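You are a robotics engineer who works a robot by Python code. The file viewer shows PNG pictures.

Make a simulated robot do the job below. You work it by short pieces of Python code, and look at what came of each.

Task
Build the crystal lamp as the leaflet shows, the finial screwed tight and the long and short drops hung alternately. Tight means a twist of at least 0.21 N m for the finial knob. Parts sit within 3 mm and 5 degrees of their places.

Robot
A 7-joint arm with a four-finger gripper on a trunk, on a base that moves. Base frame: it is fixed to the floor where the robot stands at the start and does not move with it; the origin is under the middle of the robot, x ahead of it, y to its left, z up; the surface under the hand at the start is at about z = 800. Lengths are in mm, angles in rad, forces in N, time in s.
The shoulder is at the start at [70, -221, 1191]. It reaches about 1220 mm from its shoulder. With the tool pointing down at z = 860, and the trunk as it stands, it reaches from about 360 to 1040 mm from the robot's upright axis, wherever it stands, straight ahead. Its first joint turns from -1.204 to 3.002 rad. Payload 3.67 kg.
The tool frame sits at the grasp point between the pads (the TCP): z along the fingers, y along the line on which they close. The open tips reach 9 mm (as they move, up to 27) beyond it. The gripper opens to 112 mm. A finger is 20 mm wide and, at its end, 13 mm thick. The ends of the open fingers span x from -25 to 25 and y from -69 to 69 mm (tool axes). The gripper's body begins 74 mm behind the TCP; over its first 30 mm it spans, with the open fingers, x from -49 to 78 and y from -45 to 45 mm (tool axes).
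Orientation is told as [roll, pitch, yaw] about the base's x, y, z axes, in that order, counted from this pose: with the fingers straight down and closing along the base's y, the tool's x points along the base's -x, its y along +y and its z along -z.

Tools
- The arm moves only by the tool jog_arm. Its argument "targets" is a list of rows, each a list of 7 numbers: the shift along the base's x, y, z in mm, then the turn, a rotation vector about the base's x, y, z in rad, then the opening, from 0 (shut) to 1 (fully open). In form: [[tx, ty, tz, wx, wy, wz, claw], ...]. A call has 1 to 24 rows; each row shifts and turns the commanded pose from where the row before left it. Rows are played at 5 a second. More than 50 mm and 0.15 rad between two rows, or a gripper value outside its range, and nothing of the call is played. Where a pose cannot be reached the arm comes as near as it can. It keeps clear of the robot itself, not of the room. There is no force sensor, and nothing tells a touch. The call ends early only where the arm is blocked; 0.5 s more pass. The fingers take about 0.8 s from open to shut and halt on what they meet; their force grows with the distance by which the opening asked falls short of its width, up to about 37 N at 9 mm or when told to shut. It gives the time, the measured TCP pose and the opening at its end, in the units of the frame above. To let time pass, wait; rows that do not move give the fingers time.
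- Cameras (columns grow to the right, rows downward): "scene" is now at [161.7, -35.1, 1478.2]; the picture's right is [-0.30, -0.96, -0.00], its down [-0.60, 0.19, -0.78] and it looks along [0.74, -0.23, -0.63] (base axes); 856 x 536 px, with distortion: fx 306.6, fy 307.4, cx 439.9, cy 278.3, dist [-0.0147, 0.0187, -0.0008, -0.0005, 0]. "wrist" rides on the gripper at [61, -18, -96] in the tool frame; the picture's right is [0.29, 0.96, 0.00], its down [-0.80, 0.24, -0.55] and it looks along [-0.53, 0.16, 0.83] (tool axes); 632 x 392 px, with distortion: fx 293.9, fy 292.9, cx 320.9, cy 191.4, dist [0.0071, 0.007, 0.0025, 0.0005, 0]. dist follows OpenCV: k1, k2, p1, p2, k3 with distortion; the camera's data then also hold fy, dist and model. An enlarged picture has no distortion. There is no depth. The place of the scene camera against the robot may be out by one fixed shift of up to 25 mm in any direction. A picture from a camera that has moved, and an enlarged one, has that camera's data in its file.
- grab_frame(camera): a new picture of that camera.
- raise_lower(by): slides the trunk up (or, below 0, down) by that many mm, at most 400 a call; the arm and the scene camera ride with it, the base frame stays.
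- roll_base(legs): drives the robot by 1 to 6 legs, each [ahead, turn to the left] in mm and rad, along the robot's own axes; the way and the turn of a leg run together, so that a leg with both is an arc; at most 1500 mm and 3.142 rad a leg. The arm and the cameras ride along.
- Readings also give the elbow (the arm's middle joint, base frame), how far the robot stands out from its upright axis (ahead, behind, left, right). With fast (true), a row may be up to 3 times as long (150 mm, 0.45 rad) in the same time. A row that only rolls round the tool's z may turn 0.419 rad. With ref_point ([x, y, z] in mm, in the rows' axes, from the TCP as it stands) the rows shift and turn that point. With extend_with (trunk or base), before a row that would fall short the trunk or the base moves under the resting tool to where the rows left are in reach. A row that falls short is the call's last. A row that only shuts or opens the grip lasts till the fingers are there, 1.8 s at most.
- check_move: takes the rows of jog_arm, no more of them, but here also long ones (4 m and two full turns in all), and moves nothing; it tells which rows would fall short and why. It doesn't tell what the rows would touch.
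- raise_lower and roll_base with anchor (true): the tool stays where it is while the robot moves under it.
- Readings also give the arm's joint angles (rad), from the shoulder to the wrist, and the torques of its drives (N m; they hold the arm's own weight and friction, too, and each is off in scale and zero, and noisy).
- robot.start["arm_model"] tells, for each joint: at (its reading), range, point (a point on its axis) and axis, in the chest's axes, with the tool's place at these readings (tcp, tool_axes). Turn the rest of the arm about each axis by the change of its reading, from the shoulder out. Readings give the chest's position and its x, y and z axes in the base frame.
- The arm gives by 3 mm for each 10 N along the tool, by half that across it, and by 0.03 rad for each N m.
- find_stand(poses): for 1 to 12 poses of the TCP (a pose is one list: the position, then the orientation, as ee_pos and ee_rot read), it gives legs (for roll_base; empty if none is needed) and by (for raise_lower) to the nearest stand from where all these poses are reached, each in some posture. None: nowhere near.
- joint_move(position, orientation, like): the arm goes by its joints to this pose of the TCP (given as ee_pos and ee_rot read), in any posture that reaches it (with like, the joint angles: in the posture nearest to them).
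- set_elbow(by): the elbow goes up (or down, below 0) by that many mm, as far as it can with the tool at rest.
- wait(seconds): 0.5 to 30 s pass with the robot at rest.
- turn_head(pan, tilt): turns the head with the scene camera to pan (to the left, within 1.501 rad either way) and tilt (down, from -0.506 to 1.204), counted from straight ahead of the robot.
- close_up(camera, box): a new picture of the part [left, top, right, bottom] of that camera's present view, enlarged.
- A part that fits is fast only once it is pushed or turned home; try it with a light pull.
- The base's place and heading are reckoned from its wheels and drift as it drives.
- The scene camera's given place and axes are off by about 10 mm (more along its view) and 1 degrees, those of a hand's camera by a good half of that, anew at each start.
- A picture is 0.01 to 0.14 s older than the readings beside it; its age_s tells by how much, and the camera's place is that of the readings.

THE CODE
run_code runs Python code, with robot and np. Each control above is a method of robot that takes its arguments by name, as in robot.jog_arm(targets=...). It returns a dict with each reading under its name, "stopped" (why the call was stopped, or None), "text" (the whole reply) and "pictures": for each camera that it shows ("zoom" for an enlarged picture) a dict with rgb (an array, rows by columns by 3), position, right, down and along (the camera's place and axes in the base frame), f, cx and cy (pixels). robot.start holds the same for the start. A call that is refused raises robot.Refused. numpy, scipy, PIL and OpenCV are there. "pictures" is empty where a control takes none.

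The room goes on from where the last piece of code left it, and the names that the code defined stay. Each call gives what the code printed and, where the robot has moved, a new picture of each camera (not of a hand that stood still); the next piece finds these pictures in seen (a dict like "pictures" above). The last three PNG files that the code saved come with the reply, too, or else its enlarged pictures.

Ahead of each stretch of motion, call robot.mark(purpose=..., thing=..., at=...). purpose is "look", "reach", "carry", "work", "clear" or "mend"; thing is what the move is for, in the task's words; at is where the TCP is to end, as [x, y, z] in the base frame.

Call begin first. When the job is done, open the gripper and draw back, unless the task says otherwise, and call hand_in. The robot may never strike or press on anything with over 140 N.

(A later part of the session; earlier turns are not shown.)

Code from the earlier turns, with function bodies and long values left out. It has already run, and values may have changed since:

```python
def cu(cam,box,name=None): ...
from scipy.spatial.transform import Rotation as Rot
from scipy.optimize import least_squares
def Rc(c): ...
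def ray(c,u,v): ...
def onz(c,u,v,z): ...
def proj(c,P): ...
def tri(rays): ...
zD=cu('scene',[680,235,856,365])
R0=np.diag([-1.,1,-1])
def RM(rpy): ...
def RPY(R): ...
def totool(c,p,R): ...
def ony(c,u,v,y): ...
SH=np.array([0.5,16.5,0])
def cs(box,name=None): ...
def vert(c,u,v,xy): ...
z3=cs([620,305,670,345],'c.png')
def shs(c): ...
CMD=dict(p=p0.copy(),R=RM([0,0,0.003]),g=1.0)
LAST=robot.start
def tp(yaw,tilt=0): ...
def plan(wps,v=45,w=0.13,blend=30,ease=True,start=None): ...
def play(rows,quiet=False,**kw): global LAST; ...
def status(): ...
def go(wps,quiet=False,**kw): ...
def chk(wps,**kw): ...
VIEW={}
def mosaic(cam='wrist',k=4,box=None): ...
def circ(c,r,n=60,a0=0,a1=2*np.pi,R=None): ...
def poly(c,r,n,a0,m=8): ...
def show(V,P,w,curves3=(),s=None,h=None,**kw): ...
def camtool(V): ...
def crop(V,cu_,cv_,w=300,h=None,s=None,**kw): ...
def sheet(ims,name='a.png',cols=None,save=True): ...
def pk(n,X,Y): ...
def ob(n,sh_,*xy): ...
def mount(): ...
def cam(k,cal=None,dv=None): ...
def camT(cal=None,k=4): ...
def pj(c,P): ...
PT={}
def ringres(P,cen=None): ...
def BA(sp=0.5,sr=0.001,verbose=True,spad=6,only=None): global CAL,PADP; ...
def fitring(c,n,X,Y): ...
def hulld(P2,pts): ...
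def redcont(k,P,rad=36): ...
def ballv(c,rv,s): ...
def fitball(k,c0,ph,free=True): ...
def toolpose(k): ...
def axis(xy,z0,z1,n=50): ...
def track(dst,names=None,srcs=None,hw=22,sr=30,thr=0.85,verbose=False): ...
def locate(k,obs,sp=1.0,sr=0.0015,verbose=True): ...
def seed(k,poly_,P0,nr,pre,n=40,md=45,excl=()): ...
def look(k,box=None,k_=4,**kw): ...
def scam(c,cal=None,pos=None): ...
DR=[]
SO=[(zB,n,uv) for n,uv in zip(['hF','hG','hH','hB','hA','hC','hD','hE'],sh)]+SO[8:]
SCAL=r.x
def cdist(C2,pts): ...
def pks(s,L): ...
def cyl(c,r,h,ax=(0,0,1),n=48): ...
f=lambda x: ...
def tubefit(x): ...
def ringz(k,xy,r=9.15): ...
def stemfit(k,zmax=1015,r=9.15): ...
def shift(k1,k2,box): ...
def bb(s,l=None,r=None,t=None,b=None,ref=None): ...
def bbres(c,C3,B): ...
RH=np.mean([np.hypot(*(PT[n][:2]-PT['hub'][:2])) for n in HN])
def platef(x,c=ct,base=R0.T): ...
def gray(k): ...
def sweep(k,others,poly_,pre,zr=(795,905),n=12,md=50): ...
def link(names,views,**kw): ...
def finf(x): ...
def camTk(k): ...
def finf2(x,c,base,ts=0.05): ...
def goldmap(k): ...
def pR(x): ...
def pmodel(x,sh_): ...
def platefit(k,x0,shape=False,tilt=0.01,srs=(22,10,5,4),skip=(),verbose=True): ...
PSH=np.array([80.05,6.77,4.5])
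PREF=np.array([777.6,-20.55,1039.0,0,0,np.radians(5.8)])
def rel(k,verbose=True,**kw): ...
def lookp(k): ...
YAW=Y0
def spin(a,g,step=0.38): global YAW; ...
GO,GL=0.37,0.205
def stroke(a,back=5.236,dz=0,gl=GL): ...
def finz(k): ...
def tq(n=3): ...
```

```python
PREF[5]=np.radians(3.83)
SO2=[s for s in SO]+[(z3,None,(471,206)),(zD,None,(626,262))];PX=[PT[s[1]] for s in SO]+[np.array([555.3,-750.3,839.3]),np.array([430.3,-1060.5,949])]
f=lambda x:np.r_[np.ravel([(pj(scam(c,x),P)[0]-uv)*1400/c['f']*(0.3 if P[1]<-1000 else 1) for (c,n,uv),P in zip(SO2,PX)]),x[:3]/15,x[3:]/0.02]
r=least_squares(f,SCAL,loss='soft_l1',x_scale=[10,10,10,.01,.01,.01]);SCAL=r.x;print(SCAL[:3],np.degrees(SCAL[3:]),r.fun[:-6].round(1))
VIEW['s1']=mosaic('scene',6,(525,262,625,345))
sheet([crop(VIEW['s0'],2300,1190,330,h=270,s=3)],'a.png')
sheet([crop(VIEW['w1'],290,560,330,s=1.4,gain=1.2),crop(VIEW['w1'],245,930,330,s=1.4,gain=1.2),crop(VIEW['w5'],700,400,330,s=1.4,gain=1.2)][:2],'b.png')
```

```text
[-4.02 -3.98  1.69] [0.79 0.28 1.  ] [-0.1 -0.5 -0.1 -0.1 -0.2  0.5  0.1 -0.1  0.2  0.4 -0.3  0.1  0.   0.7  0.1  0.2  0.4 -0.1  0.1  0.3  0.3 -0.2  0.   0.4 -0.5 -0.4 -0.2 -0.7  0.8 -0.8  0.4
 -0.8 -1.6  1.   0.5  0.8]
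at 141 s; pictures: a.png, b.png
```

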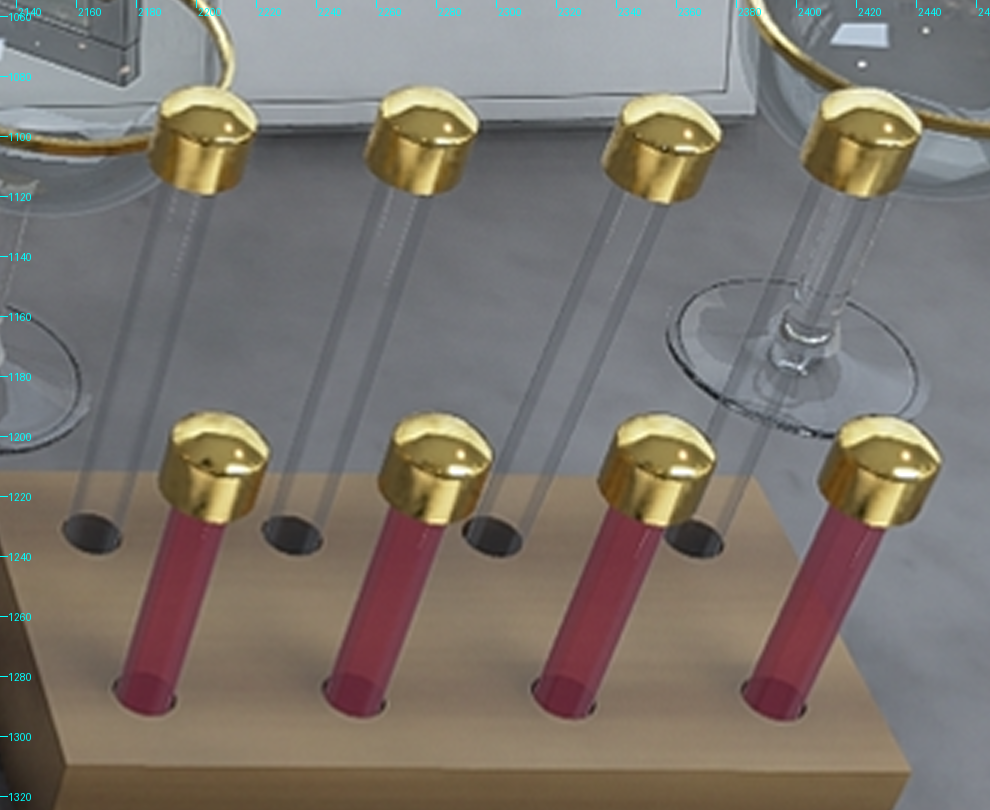

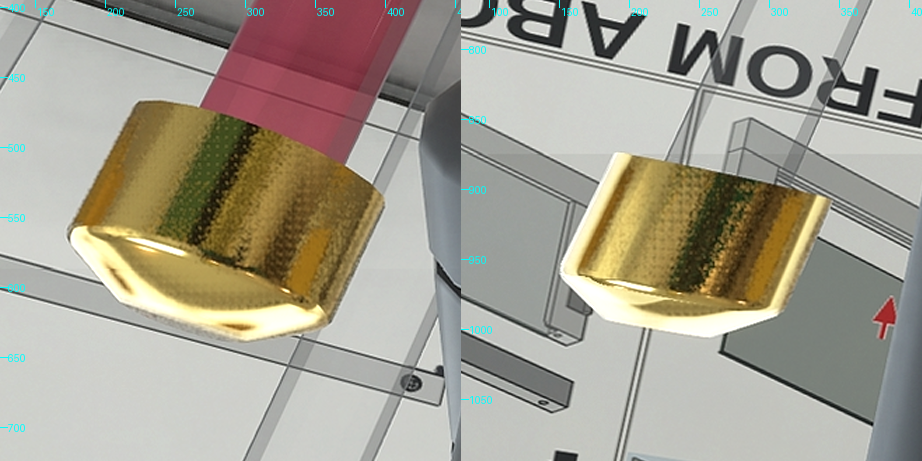

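```python
def capv(c,s,R=np.eye(3)):
    r,h,r2,h2,h3=s;return np.vstack([circ([0,0,0],r,40),circ([0,0,h],r,40),circ([0,0,h+h2],r2,24),[[0,0,h+h3]]])@R.T+c
BB=[bb('a',*q) for q in[(160,270,411,523),(379,493,412,525),(598,716,413,527),(818,941,414,527),(148,258,85,196),(365,479,86,196),(602,722,93,204),(801,922,87,198)]]
HL=pks('a',[(145,695),(354,697),(564,698),(773,700),(92,534),(292,535),(492,537),(694,539)])
S1=pks('b',[(137,102),(185,103),(250,120),(320,152),(365,180),(384,200),(328,322),(300,335),(245,340),(180,328),(120,303),(68,240),(72,228)]);S5=pks('b',[(613,153),(720,170),(830,197),(783,310),(712,337),(650,332),(593,318),(560,272)])
c0=scam(VIEW['s0']);c1=cam('w1')
def f(x):
    s=x[:5];P=[np.r_[x[7+2*i:9+2*i],x[5+(i>3)]] for i in range(8)]
    return np.concatenate([np.array(bbres(c0,capv(P[i],s),BB[i]))*2 for i in range(8)]+[hulld(pj(c1,capv(P[1],s)),S1),hulld(pj(c1,capv(P[5],s)),S5)])
r=least_squares(f,np.r_[11,13,8,3,4,905,955,np.ravel([d[:2] for d in DR])]);CS=r.x[:5];print(CS,r.x[5:7],np.abs(r.fun).max())
CAP=np.array([np.r_[r.x[7+2*i:9+2*i],r.x[5+(i>3)]] for i in range(8)]);RHOLE=np.array([onz(c0,*h,PT['rackt'][2]) for h in HL]);print(np.c_[CAP,RHOLE,CAP[:,:2]-RHOLE[:,:2]])
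```

```text
[10.22 13.92  6.64  3.72  4.8 ] [906.85 956.79] 2.925391579155871
[[ 633.92 -475.83  906.85  633.86 -475.8   840.65    0.06   -0.03]
 [ 619.69 -521.76  906.85  619.38 -521.45  840.65    0.31   -0.31]
 [ 605.17 -566.97  906.85  605.13 -567.36  840.65    0.03    0.39]
 [ 591.02 -612.86  906.85  590.73 -612.75  840.65    0.29   -0.11]
 [ 683.09 -490.97  956.79  683.75 -491.42  840.65   -0.66    0.45]
 [ 668.62 -536.95  956.79  669.43 -537.31  840.65   -0.81    0.36]
 [ 651.2  -585.23  956.79  654.86 -582.89  840.65   -3.66   -2.34]
 [ 640.21 -628.12  956.79  640.19 -628.79  840.65    0.02    0.67]]
at 141 s; pictures: none, as the robot has not moved
```

```python
robot.mark(purpose='clear',thing='finial knob',at=[775,-25,1130])
play([[0,0,0,0,0,0,0.36]],quiet=True)
RD=tp(-0.3,0)
robot.mark(purpose='reach',thing='long clear drop 1',at=[*CAP[4,:2],986])
go([(CMD['p']+[0,0,58],tp(-0.88),0.35),([700,-400,1110],tp(-0.4),0.32),([*CAP[4,:2],1060],RD,0.31),([*CAP[4,:2],1022],RD,0.31)],v=44,blend=20)
VIEW['d0']=mosaic(box=(100,0,470,260))
c=cam('d0');p,R=toolpose('d0');print('tool',p,p-CMD['p'])
sheet([crop(VIEW['d0'],1150,500,1200,h=900,s=.8,curves=[pj(c,capv(q,CS)) for q in CAP[[0,1,4,5]]])])
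cs([325,225,425,360],'b.png');
```

```text
t 145.0 pos [682.1, -492.4, 1022.7] cmd [ 683.09 -490.97 1022.  ] err [-0.99 -1.43  0.7 ] roterr [-0.0002, -0.0041, 0.002] w 35.5
  q [2.635, 0.757, 0.079, 1.826, -0.901, -0.946, 0.583] tau [31.12, -27.97, 10.14, -10.18, -0.52, -0.08, 0.0] chest [-1.3, -2.2, 1190.8]
tool [ 682.01 -491.73 1021.72] [-1.09 -0.76 -0.28]
at 145 s; pictures: scene, wrist, a.png, b.png
```

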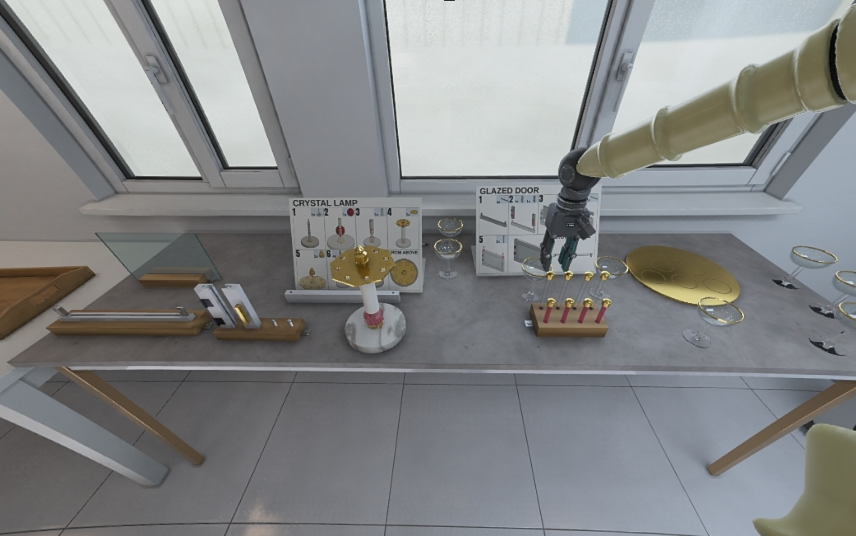

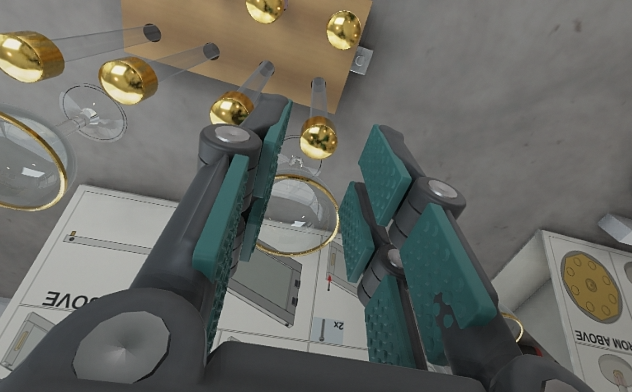

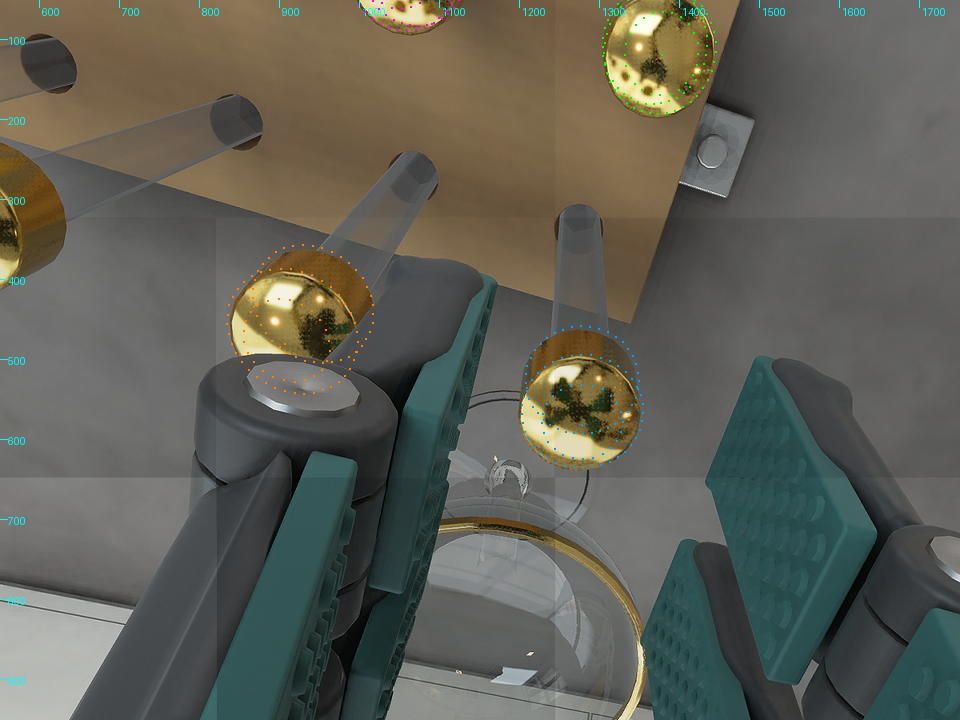

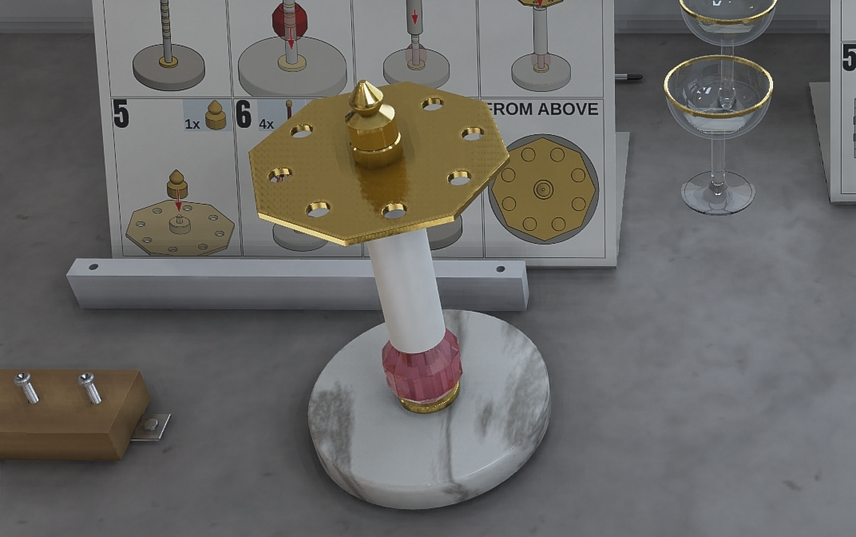

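```python
GD=0.09
play(plan([(CMD['p']+[0.9,0.5,-36],RD,0.28)],v=14)+[[0,0,0,0,0,0,GD]])
assert 15<LAST['width']<21.5
HOLE=lambda i,z=0:PREF[:3]+[RH*np.cos(PREF[5]+i*np.pi/4),RH*np.sin(PREF[5]+i*np.pi/4),z]
robot.mark(purpose='carry',thing='long clear drop 1 into the crown plate',at=HOLE(2,29).tolist())
play([[0,0,z,0,0,0,GD] for z in(5,12,18,20,15)])
VIEW['d1']=mosaic(k=6,box=(270,40,375,215))
sheet([crop(VIEW['d1'],1915,760,560,h=950,s=.95,gain=1.15)])
zs=cs([525,235,595,325],'b.png');
```

```text
t 147.3 pos [682.1, -491.2, 988.1] cmd [ 683.99 -490.47  986.  ] err [-1.89 -0.73  2.1 ] roterr [0.0029, -0.0009, -0.002] w 19.3
  q [2.58, 0.761, 0.08, 1.827, -0.922, -0.895, 0.599] tau [31.89, -25.93, 9.15, -9.34, -0.45, -0.25, -0.07] chest [-0.9, -1.9, 1190.8]
t 148.9 pos [683.6, -491.3, 1057.3] cmd [ 683.99 -490.47 1056.  ] err [-0.39 -0.83  1.3 ] roterr [0.0032, 0.0001, -0.002] w 19.3
  q [2.677, 0.754, 0.087, 1.808, -0.871, -1.007, 0.565] tau [31.93, -28.04, 10.25, -10.46, -0.44, -0.12, -0.05] chest [0.1, -1.5, 1191.6]
at 149 s; pictures: scene, wrist, a.png, b.png
```

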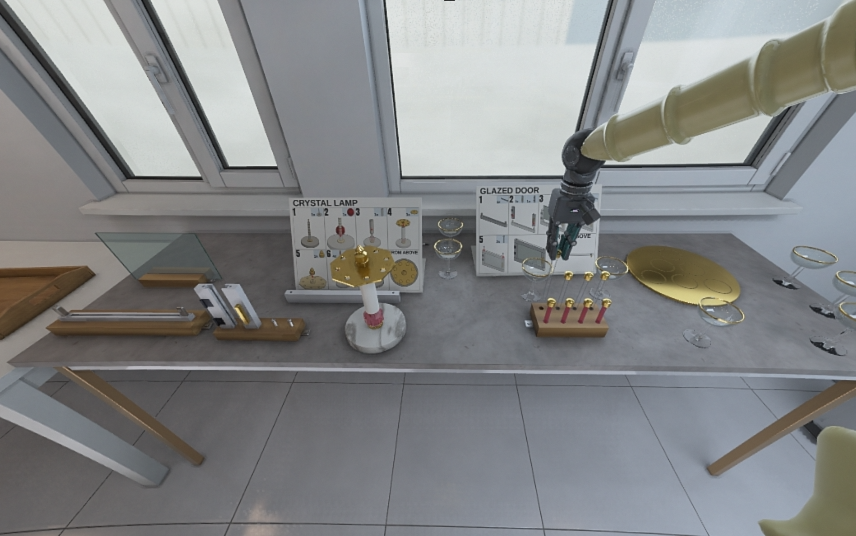

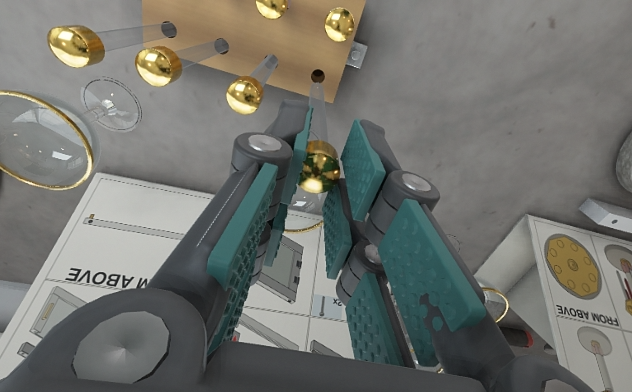

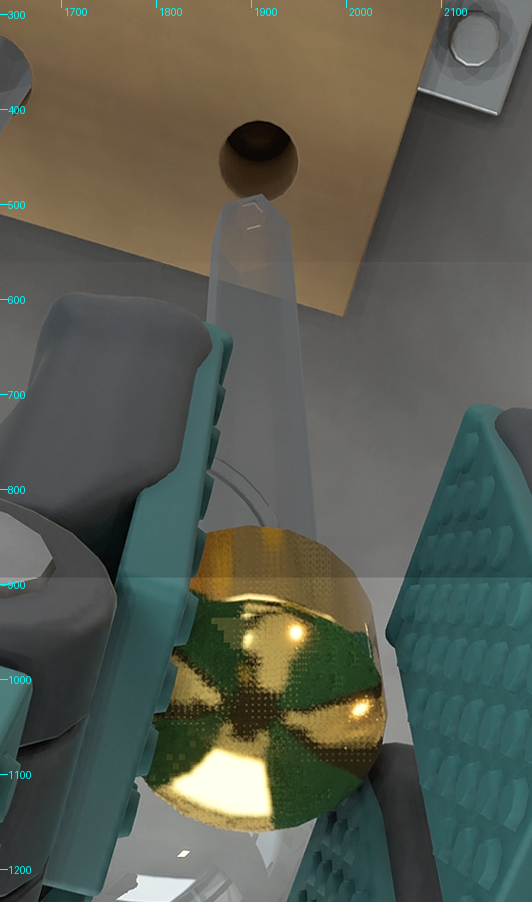

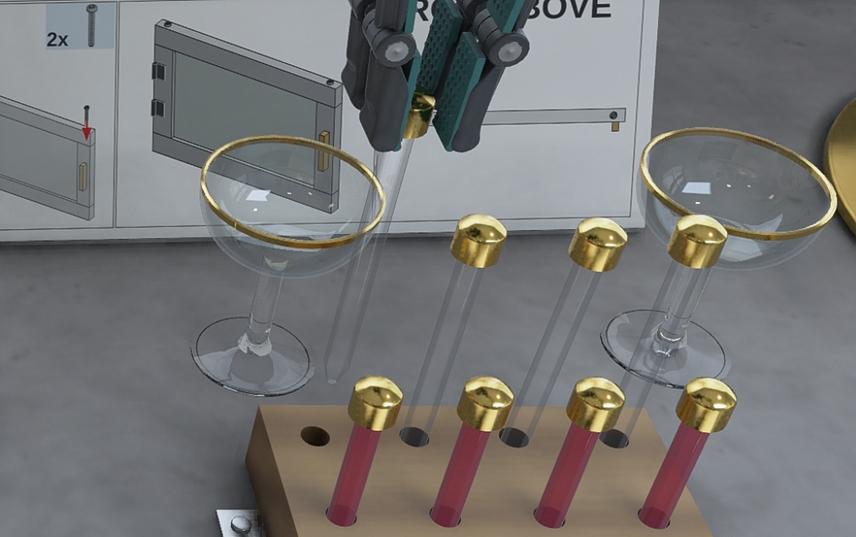

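```python
def sc(z):return scam(z,pos=np.array(z['position'])-SH)
p,R=toolpose('d1');_,u,v=pk('a',251,212)
P,e=tri([ray(cam('d1'),u,v),ray(sc(zs),332,381)]);print('tip',P,e,'in tool',R.T@(P-p))
S=pks('a',[(200,537),(255,526),(315,540),(355,570),(378,620),(386,700),(372,765),(330,815),(265,831),(200,823),(160,800)]);ct=camTk('d1')
r=least_squares(lambda x:hulld(pj(ct,capv(x,CS,R0.T)),S),[0,0,29]);print('cap in tool',r.x,r.fun.round(1))
print('cap bottom by scene',vert(sc(zs),411,130,p)[2]-p[2])
sheet([crop(VIEW['d1'],1902,520,140,s=4,gain=1.5)])
```

```text
tip [ 684.82 -493.08  876.34] [0.45539323016935007, 0.455393230169393] in tool [ -1.45  -1.58 179.86]
cap in tool [-0.79 -0.17 29.6 ] [-0.2 -0.8 -0.3  1.3  2.1 -0.2 -3.3  2.3 -1.6 -0.   1. ]
cap bottom by scene -31.53537568412412
at 149 s; pictures: a.png
```

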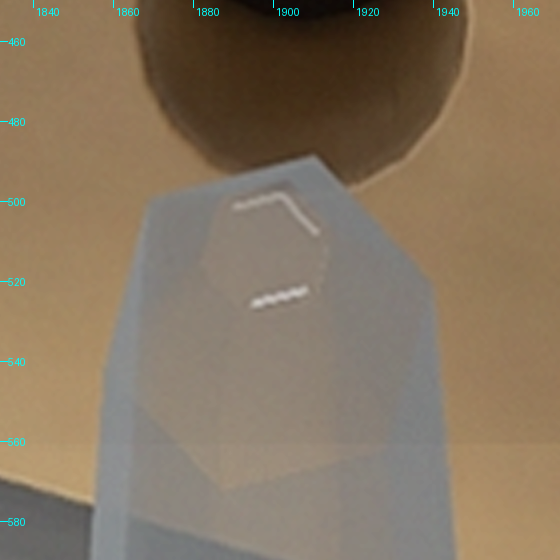

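```python
TIP=np.array([-1.45,-1.58,179.9]);RHv=tp(0,0)
h=HOLE(2,10)-RHv@TIP
go([(CMD['p']+[5,15,90],None,None),([715,-200,1248],tp(-0.12),None),([728,-10,1250],RHv,None),(h+[0,0,14],RHv,None),(h,RHv,None)],v=42,blend=16)
def hover(k,i):
    VIEW[k]=mosaic(k=6,box=(190,0,450,215));p,R,x=rel(k,srs=(16,8,4,3));c=cam(k);hp=x[:3]+pR(x)@[RH*np.cos(i*np.pi/4),RH*np.sin(i*np.pi/4),0]
    sheet([crop(VIEW[k],1902,500,200,s=3,gain=1.3,curves=[pj(c,circ(hp,7.2))]),crop(VIEW[k],1902,760,800,h=1000,s=.6,gain=1.1,curves=[pj(c,pmodel(x,PSH)[0])])])
    return p,R,x
p,R,x=hover('d2',2)
zs=cs([315,200,405,295],'b.png');
```

```text
t 152.9 pos [770.3, 39.6, 1228.9] cmd [ 772.28   38.91 1228.9 ] err [-1.98  0.69  0.  ] roterr [0.005, -0.001, -0.002] w 19.3
  q [2.494, 0.089, 0.667, 1.473, -0.475, -1.21, 0.703] tau [41.6, 3.3, 6.0, -16.08, -0.37, -0.12, 0.04] chest [0.1, -0.7, 1190.4]
d2 plate [ 777.08  -20.5  1038.63] [ 0.19 -0.01  3.86] n 173 131 res 0.29 
  tool [ 769.25   39.22 1228.73] tool-cmd [-3.03  0.31 -0.17] rot [ 0.17 -0.16 -0.06]
at 153 s; pictures: scene, wrist, a.png, b.png
```

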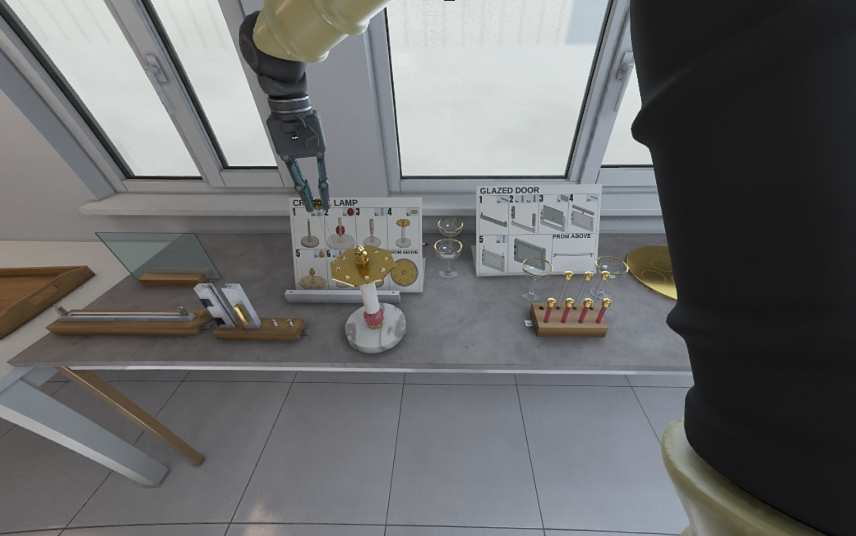

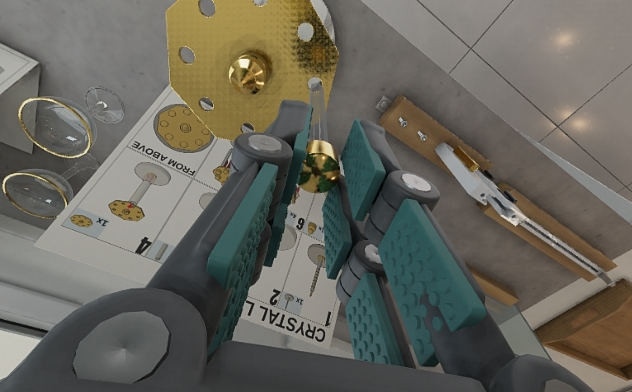

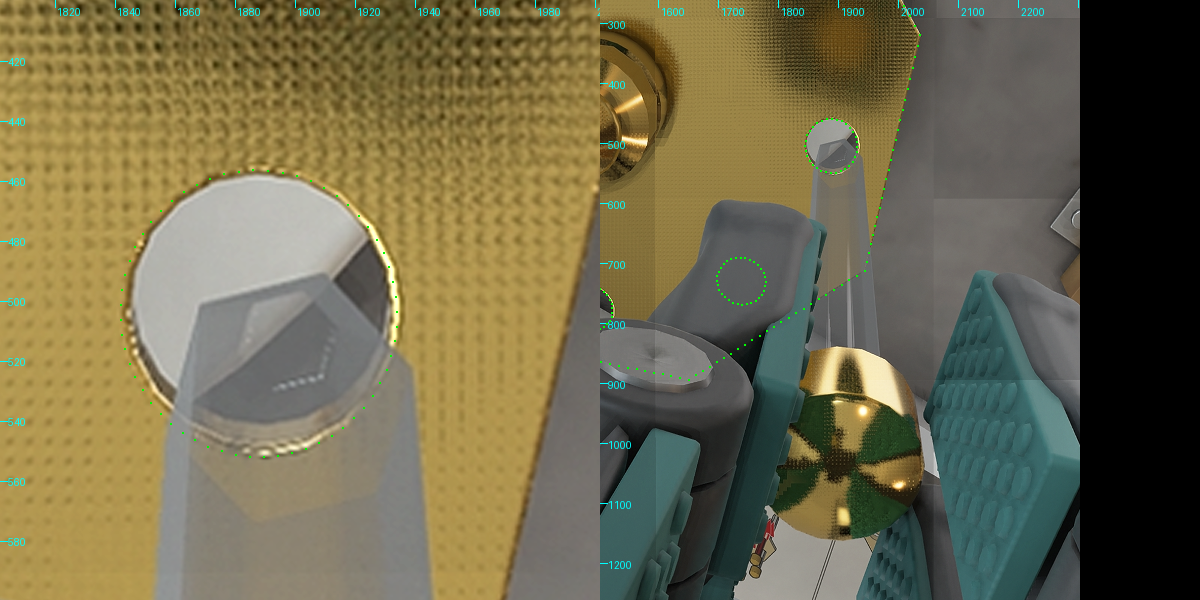

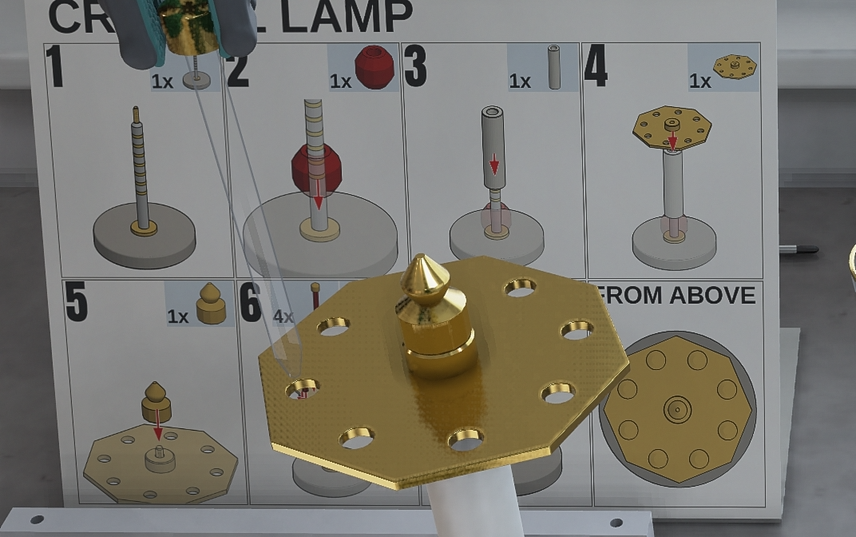

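```python
CAPT=np.array([-0.6,-0.1,29.6])
def feed(p,R,i,TIP,CAPT,stop=22):
    H=HOLE(i);tip=p+R@TIP;cp=p+R@CAPT;d1=H[:2]-tip[:2];d2=H[:2]-cp[:2];print('tip off',d1,'height',tip[2]-H[2],'cap off',d2)
    play([[d1[0],d1[1],-3,0,0,0,GD]]+[[0,0,-z,0,0,0,GD] for z in(5,6,8,8)],quiet=True)
    e=np.array(LAST['ee_pos'])-CMD['p'];print('err',e,LAST['width'])
    if e[2]>3.2:raise RuntimeError('caught')
    rest=cp[2]-H[2]-30-stop
    go([(CMD['p']+[*(d2-d1),-rest],None,None)],v=22)
feed(p,R,2,TIP,CAPT)
def near(k):
    VIEW[k]=mosaic(k=4,box=(60,0,580,260));p,R,x=rel(k)
    S=goldcap(k);return p,R,x
VIEW['d3']=mosaic(k=4,box=(60,0,580,260));p,R,x=rel('d3');print('cap off',HOLE(2)-(p+R@CAPT))
sheet([crop(VIEW['d3'],1270,600,500,s=1.2,curves=[pj(camT(),capv(CAPT,CS,R0.T))])])
zs=cs([315,220,405,315],'b.png');
```

```text
tip off [ 2.53 -0.85] height 9.825950855252813 cap off [ 3.8  -1.88]
err [-1.4  -1.76  0.9 ] 18.7
t 156.1 pos [775.4, 36.5, 1093.0] cmd [ 776.07   37.03 1090.77] err [-0.67 -0.53  2.23] roterr [0.005, 0.001, -0.002] w 18.7
  q [2.377, 0.068, 0.613, 1.569, -0.545, -1.002, 0.747] tau [43.9, 4.88, 5.63, -14.43, -0.7, -0.13, -0.03] chest [0.1, -0.3, 1190.5]
d3 plate [ 778.33  -20.37 1039.04] [0.15 0.07 3.88] n 116 81 res 0.4 
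  tool [ 774.01   36.65 1092.43] tool-cmd [-2.06 -0.38  1.66] rot [ 0.14  0.01 -0.05]
cap off [ -0.88   0.71 -23.83]
at 156 s; pictures: scene, wrist, a.png, b.png
```

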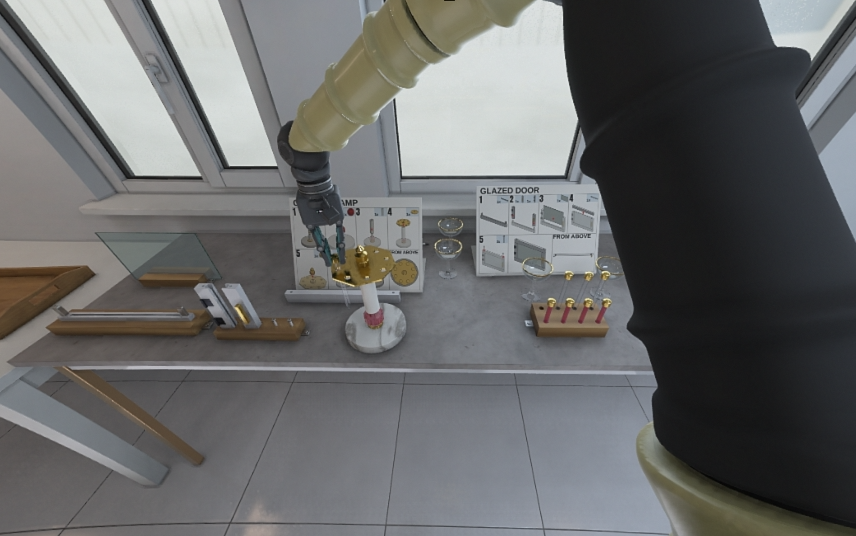

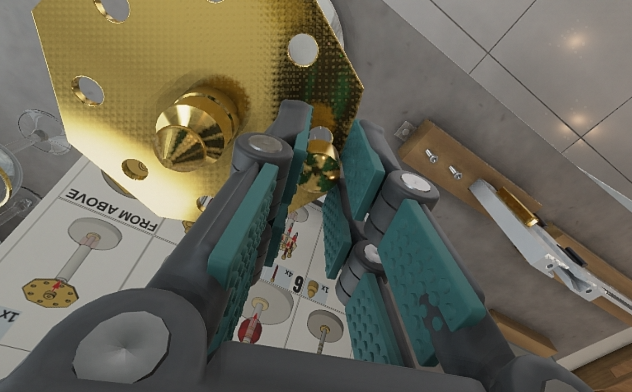

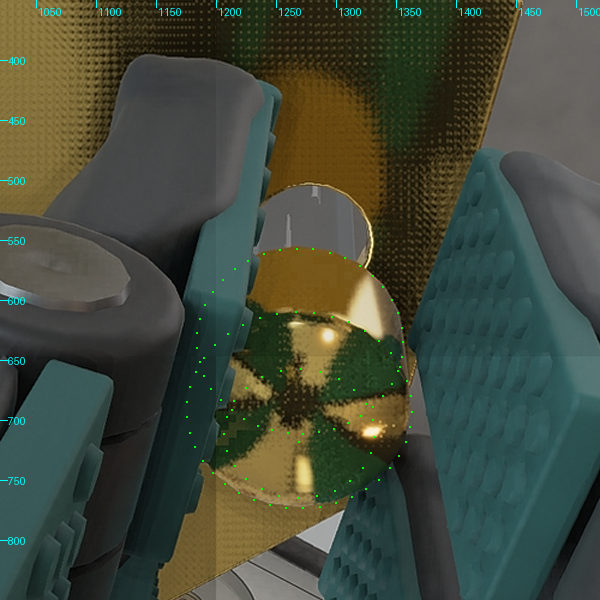

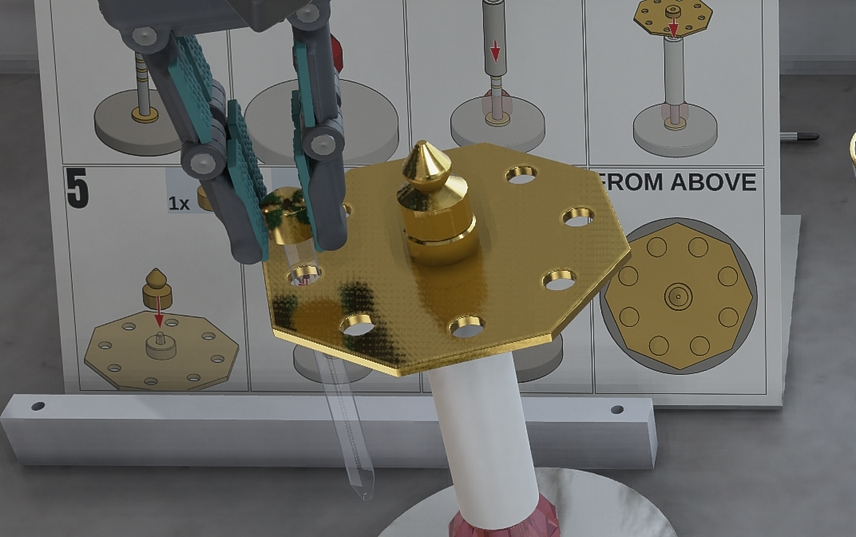

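```python
def seat(d,name,gopen=0.27):
    n=max(2,int(np.ceil(-d[2]/9)));dz=d[2]+0.3
    rows=[[d[0],d[1],(dz+3)/n,0,0,0,GD]]+[[0,0,(dz+3)/n,0,0,0,GD]]*(n-1)+[[0,0,-3,0,0,0,GD]]
    play(rows);robot.mark(purpose='clear',thing=name,at=(CMD['p']+[0,0,50]).tolist());play([[0,0,0,0,0,0,gopen]],quiet=True)
def fetch(j,name,via,corr=(0.9,0.6,-0.8)):
    top=CAP[j]+corr+[0,0,29.4]
    robot.mark(purpose='reach',thing=name,at=top.tolist())
    rows=plan(via+[(top+[0,0,75],RD,0.30),(top+[0,0,22],RD,0.29)],v=46,blend=18)
    rows+=[[0,0,-13,0,0,0,.29],[0,0,-9,0,0,0,.28],[0,0,0,0,0,0,GD]]
    play(rows);assert 16<LAST['width']<21.5
def carry(i,name,via,L,yaw):
    Rh=tp(yaw);h=HOLE(i,10)-Rh@[-0.6,-0.1,29.6+L]+[1.2,0,-0.5]
    robot.mark(purpose='carry',thing=name+' into the crown plate',at=HOLE(i,29.6).tolist())
    st=dict(CMD);st['p']=CMD['p']+[0,0,38]
    rows=[[0,0,z,0,0,0,GD] for z in(6,13,19)]+plan([(st['p']+[0,0,50],None,None)]+via+[(h+[0,0,22],Rh,None),(h,Rh,None)],start=st,v=44,blend=16)
    play(rows)
seat(HOLE(2)-(p+R@CAPT),'long clear drop 1')
fetch(5,'long clear drop 2',[(CMD['p']+[0,0,68],None,0.28),([700,-400,1115],tp(-0.25),0.3)])
carry(0,'long clear drop 2',[([700,-440,1190],tp(-0.25),None),([815,-130,1258],tp(-0.05),None)],150,0)
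p,R,x=hover('d4',0)
zs=cs([315,190,415,320],'b.png');
```

```text
t 157.0 pos [773.1, 37.0, 1070.4] cmd [ 775.19   37.74 1067.24] err [-2.09 -0.74  3.16] roterr [0.003, -0.001, -0.002] w 18.1
  q [2.36, 0.058, 0.597, 1.583, -0.55, -0.963, 0.754] tau [42.02, 3.19, 4.67, -13.23, -0.52, -0.06, -0.06] chest [-0.1, -0.4, 1190.5]
t 162.5 pos [668.1, -538.1, 984.9] cmd [ 669.52 -536.35  985.39] err [-1.42 -1.75 -0.49] roterr [-0.0015, -0.0016, -0.002] w 18.2
  q [2.623, 0.78, -0.012, 1.81, -0.901, -0.885, 0.506] tau [30.62, -27.85, 8.44, -9.43, -0.43, -0.17, -0.04] chest [-0.1, -1.4, 1191.9]
t 167.2 pos [834.7, -17.3, 1230.0] cmd [ 836.08  -16.58 1228.1 ] err [-1.38 -0.72  1.9 ] roterr [-0.0, 0.002, 0.002] w 18.2
  q [2.435, 0.098, 0.583, 1.326, -0.457, -1.264, 0.56] tau [45.42, 2.04, 5.63, -15.82, -0.53, -0.25, -0.07] chest [-0.4, 0.4, 1190.1]
d4 plate [ 777.97  -19.53 1038.53] [0.07 0.04 3.88] n 149 72 res 0.31 
  tool [ 834.17  -17.58 1229.28] tool-cmd [-1.91 -1.01  1.18] rot [-0.01  0.03  0.2 ]
at 167 s; pictures: scene, wrist, a.png, b.png
```

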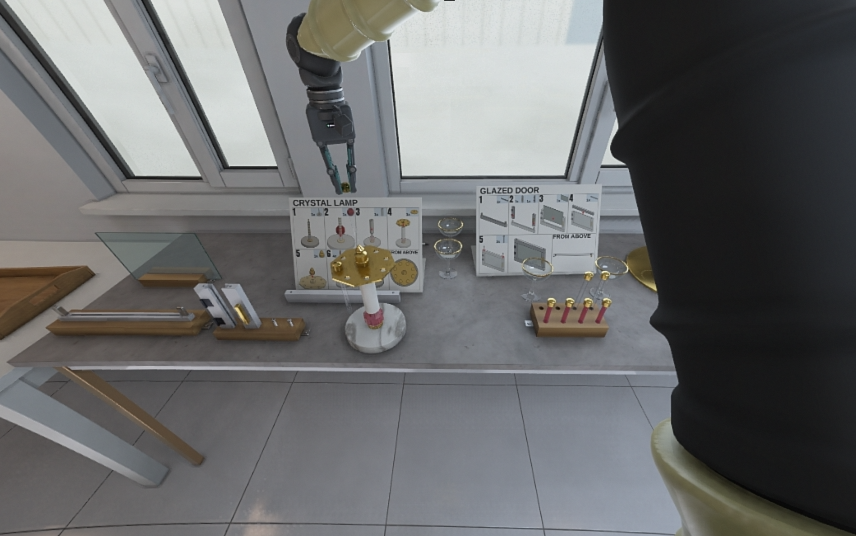

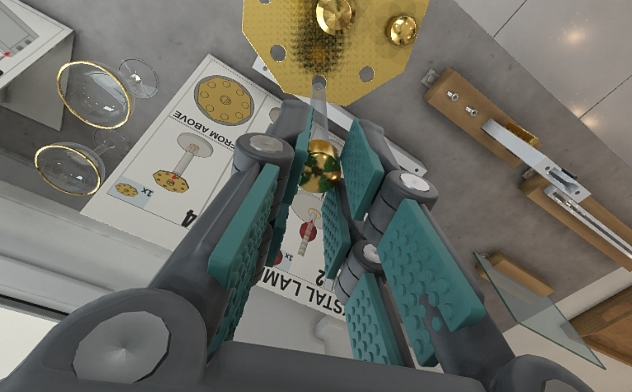

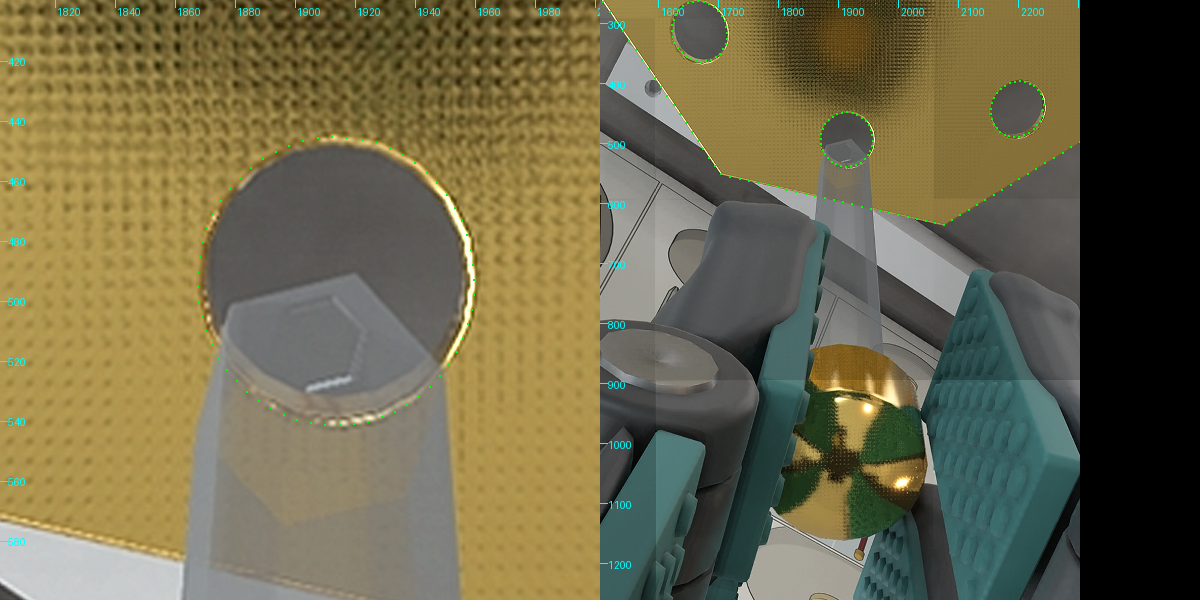

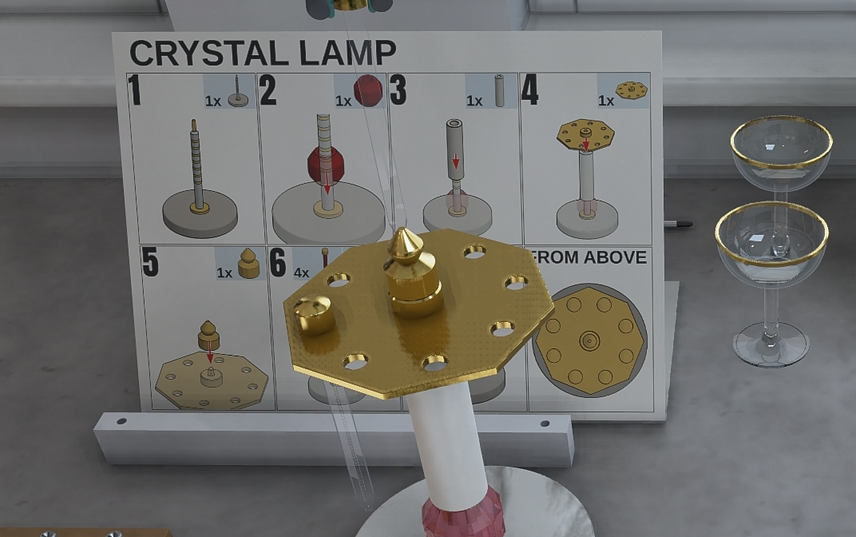

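```python
def tipin(k,X,Y,z):
    _,u,v=pk('a',X,Y);return onz(camTk(k),u,v,z)
def finish(k,i,name,TIP):
    feed(p,R,i,TIP,CAPT)
    VIEW[k]=mosaic(k=4,box=(60,0,580,260));p2,R2,x=rel(k);d=HOLE(i)-(p2+R2@CAPT);print('cap off',d)
    assert np.hypot(*d[:2])<2.5 and -27<d[2]<-18
    seat(d+[0,0,0.9],name)
TIP=tipin('d4',319,343,179.7);print(TIP)
finish('d5',0,'long clear drop 2',TIP)
fetch(6,'long clear drop 3',[(CMD['p']+[0,0,50],None,0.28),([810,-110,1125],tp(-0.08),0.3),([680,-470,1110],tp(-0.26),0.3)],corr=(1.9,1.6,-0.3))
carry(4,'long clear drop 3',[([665,-480,1195],tp(-0.25),None),([712,-130,1256],tp(-0.05),None)],150,0)
p,R,x=hover('d6',4)
zs=cs([315,190,415,320],'b.png');
```

```text
[ -2.11   0.3  179.7 ]
tip off [-0.72  0.64] height 10.57734626765432 cap off [0.73 1.01]
err [-0.86 -1.57  0.  ] 18.2
t 170.3 pos [835.8, -15.7, 1090.2] cmd [ 836.81  -15.56 1089.42] err [-1.01 -0.14  0.78] roterr [-0.002, 0.004, 0.002] w 18.2
  q [2.323, 0.084, 0.536, 1.433, -0.508, -1.052, 0.602] tau [47.39, 1.9, 5.8, -15.38, -0.6, 0.06, -0.06] chest [-0.3, 0.4, 1190.3]
d5 plate [ 776.24  -20.33 1037.74] [-0.06  0.05  3.77] n 104 62 res 0.51 
  tool [ 835.5   -15.84 1089.96] tool-cmd [-1.3  -0.28  0.54] rot [-0.1   0.19  0.19]
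cap off [ -0.52  -0.68 -21.36]
t 171.3 pos [835.4, -16.0, 1070.0] cmd [ 836.28  -16.24 1069.26] err [-0.88  0.24  0.74] roterr [-0.002, -0.0, 0.004] w 18.2
  q [2.304, 0.084, 0.536, 1.445, -0.527, -1.023, 0.616] tau [47.85, 2.44, 5.64, -14.39, -0.54, -0.07, -0.06] chest [-0.4, 0.3, 1190.4]
t 177.1 pos [652.2, -585.3, 986.3] cmd [ 653.1  -583.63  985.89] err [-0.9  -1.67  0.41] roterr [0.0004, -0.0022, -0.002] w 18.6
  q [2.674, 0.801, -0.101, 1.784, -0.873, -0.883, 0.41] tau [28.35, -31.25, 8.86, -9.52, -0.55, -0.07, 0.05] chest [-0.3, -0.7, 1191.4]
t 181.8 pos [719.4, -26.8, 1229.5] cmd [ 720.32  -24.32 1228.1 ] err [-0.92 -2.48  1.4 ] roterr [0.001, 0.001, -0.003] w 18.3
  q [2.634, 0.143, 0.552, 1.669, -0.41, -1.126, 0.63] tau [37.35, 1.52, 4.59, -15.57, -0.61, -0.06, -0.05] chest [-0.1, -0.2, 1191.2]
d6 plate [ 777.01  -20.03 1039.32] [-0.02 -0.    3.91] n 177 100 res 0.21 
  tool [ 719.39  -26.34 1229.76] tool-cmd [-0.93 -2.01  1.66] rot [ 0.01  0.16 -0.07]
at 182 s; pictures: scene, wrist, a.png, b.png
```

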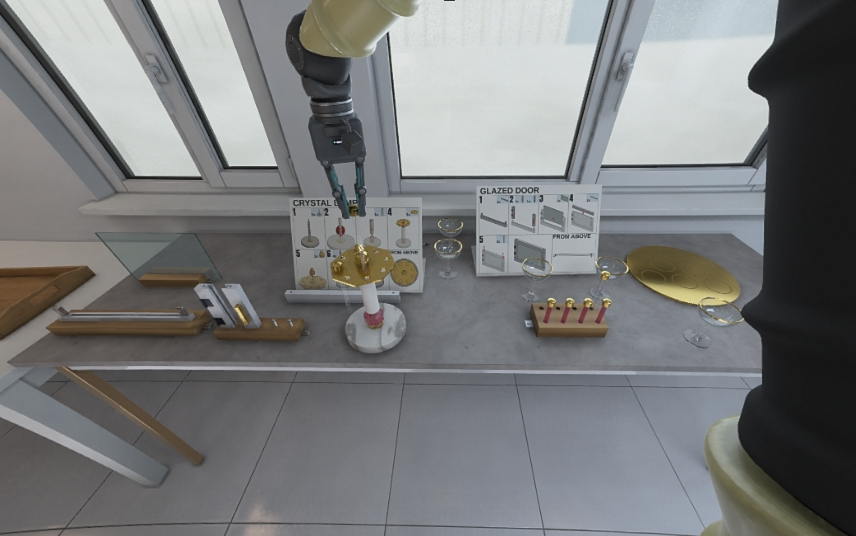

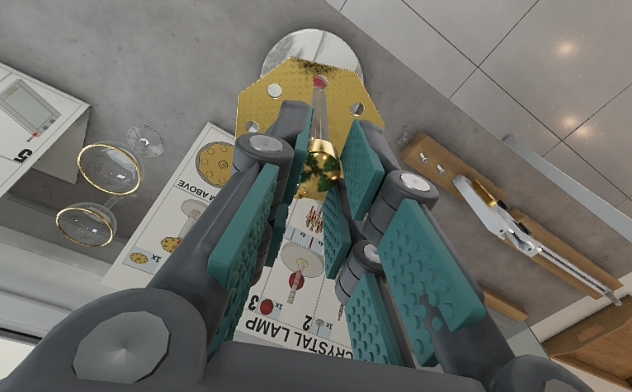

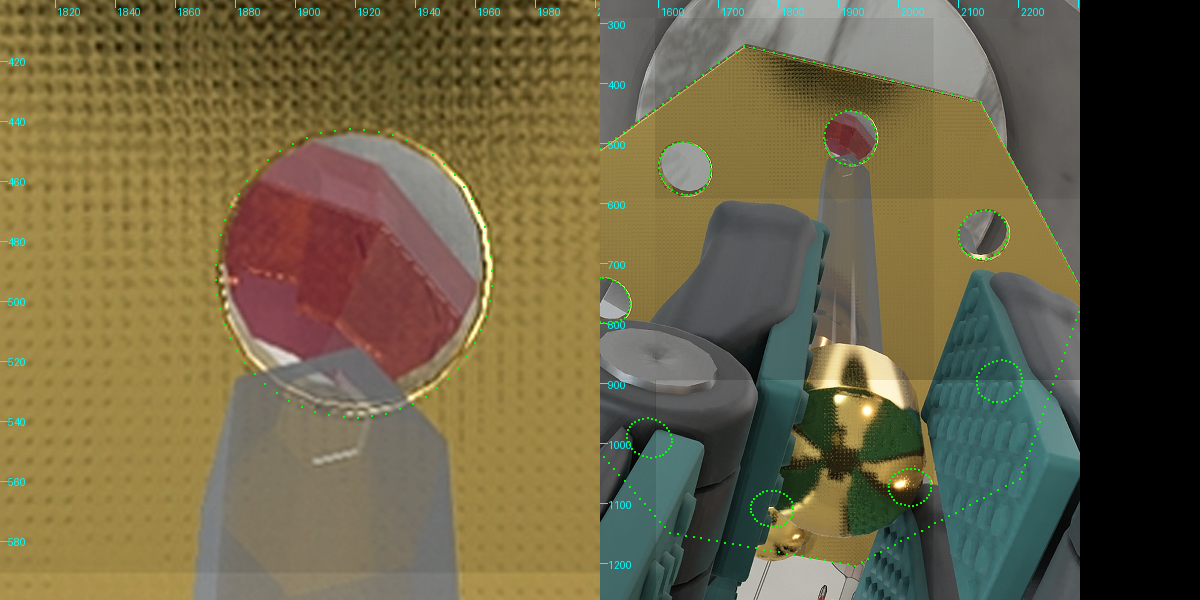

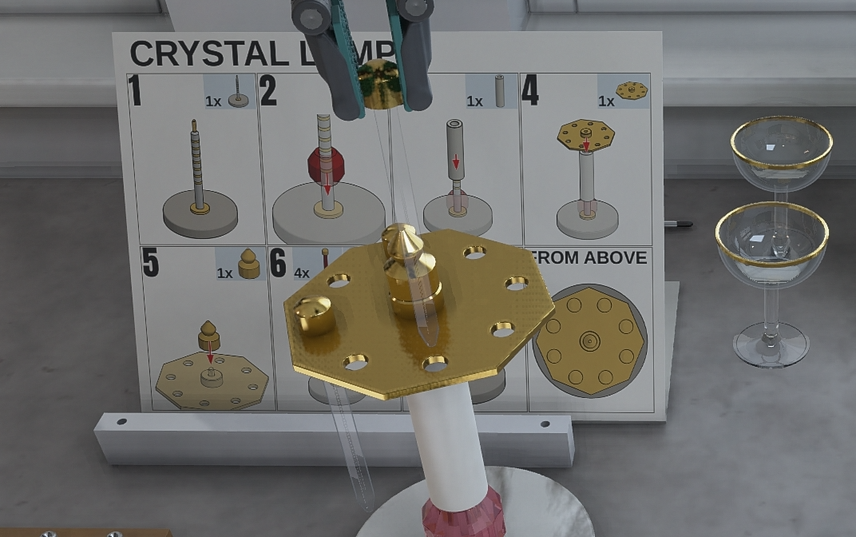

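```python
def feed(p,R,i,TIP,CAPT,stop=22):
    H=HOLE(i);tip=p+R@TIP;cp=p+R@CAPT;d1=H[:2]-tip[:2];d2=H[:2]-cp[:2];print('tip off',d1,'height',tip[2]-H[2],'cap off',d2)
    L=cp[2]-tip[2];sl=(d2-d1)/L;h0=tip[2]-H[2]
    rows=[[d1[0],d1[1],-2,0,0,0,GD],[0,0,-4,0,0,0,GD],[0,0,-6,0,0,0,GD]]+[[*(sl*z),-z,0,0,0,GD] for z in(8,10)]
    play([[float(a) for a in r] for r in rows],quiet=True)
    e=np.array(LAST['ee_pos'])-CMD['p'];print('err',e,LAST['width'])
    if e[2]>3.4:raise RuntimeError('caught')
    rest=cp[2]-H[2]-30-stop
    go([(CMD['p']+[*(sl*rest),-rest],None,None)],v=22)
TIP=tipin('d6',326,416,180);print(TIP)
finish('d7',4,'long clear drop 3',TIP)
fetch(7,'long clear drop 4',[(CMD['p']+[0,0,45],None,0.28),([705,-120,1118],tp(-0.08),0.3),([655,-520,1100],tp(-0.26),0.3)],corr=(1.3,1.3,-0.3))
carry(6,'long clear drop 4',[([665,-520,1195],tp(-0.25),None),([760,-170,1256],tp(-0.05),None)],150,0)
p,R,x=hover('d8',6)
zs=cs([315,190,415,320],'b.png');
```

```text
[ -5.52   1.66 180.  ]
tip off [-4.71  0.23] height 10.743870665059148 cap off [-0.19  2.01]
err [-1.85 -0.82  1.6 ] 18.3
t 184.9 pos [717.5, -24.8, 1090.4] cmd [ 719.43  -22.59 1088.94] err [-1.93 -2.21  1.46] roterr [0.0, 0.001, -0.001] w 18.3
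  q [2.512, 0.099, 0.496, 1.778, -0.469, -0.883, 0.677] tau [39.79, 1.7, 4.24, -13.47, -0.44, -0.15, 0.02] chest [0.1, -0.9, 1190.5]
d7 plate [ 777.44  -19.61 1038.58] [-0.06 -0.08  4.11] n 40 16 res 0.35 
  tool [ 716.68  -24.66 1090.45] tool-cmd [-2.75 -2.06  1.5 ] rot [ 0.13  0.14 -0.07]
cap off [  2.51   0.27 -21.84]
Traceback (most recent call last):
  File "code76", line 12, in <module>
    finish('d7',4,'long clear drop 3',TIP)
    ~~~~~~^^^^^^^^^^^^^^^^^^^^^^^^^^^^^^^^
  File "code75", line 7, in finish
    assert np.hypot(*d[:2])<2.5 and -27<d[2]<-18
           ^^^^^^^^^^^^^^^^^^^^^^^^^^^^^^^^^^^^^
AssertionError
at 185 s; pictures: scene, wrist, 1025_zoom.png, 1026_zoom.png, 1027_zoom.png
```

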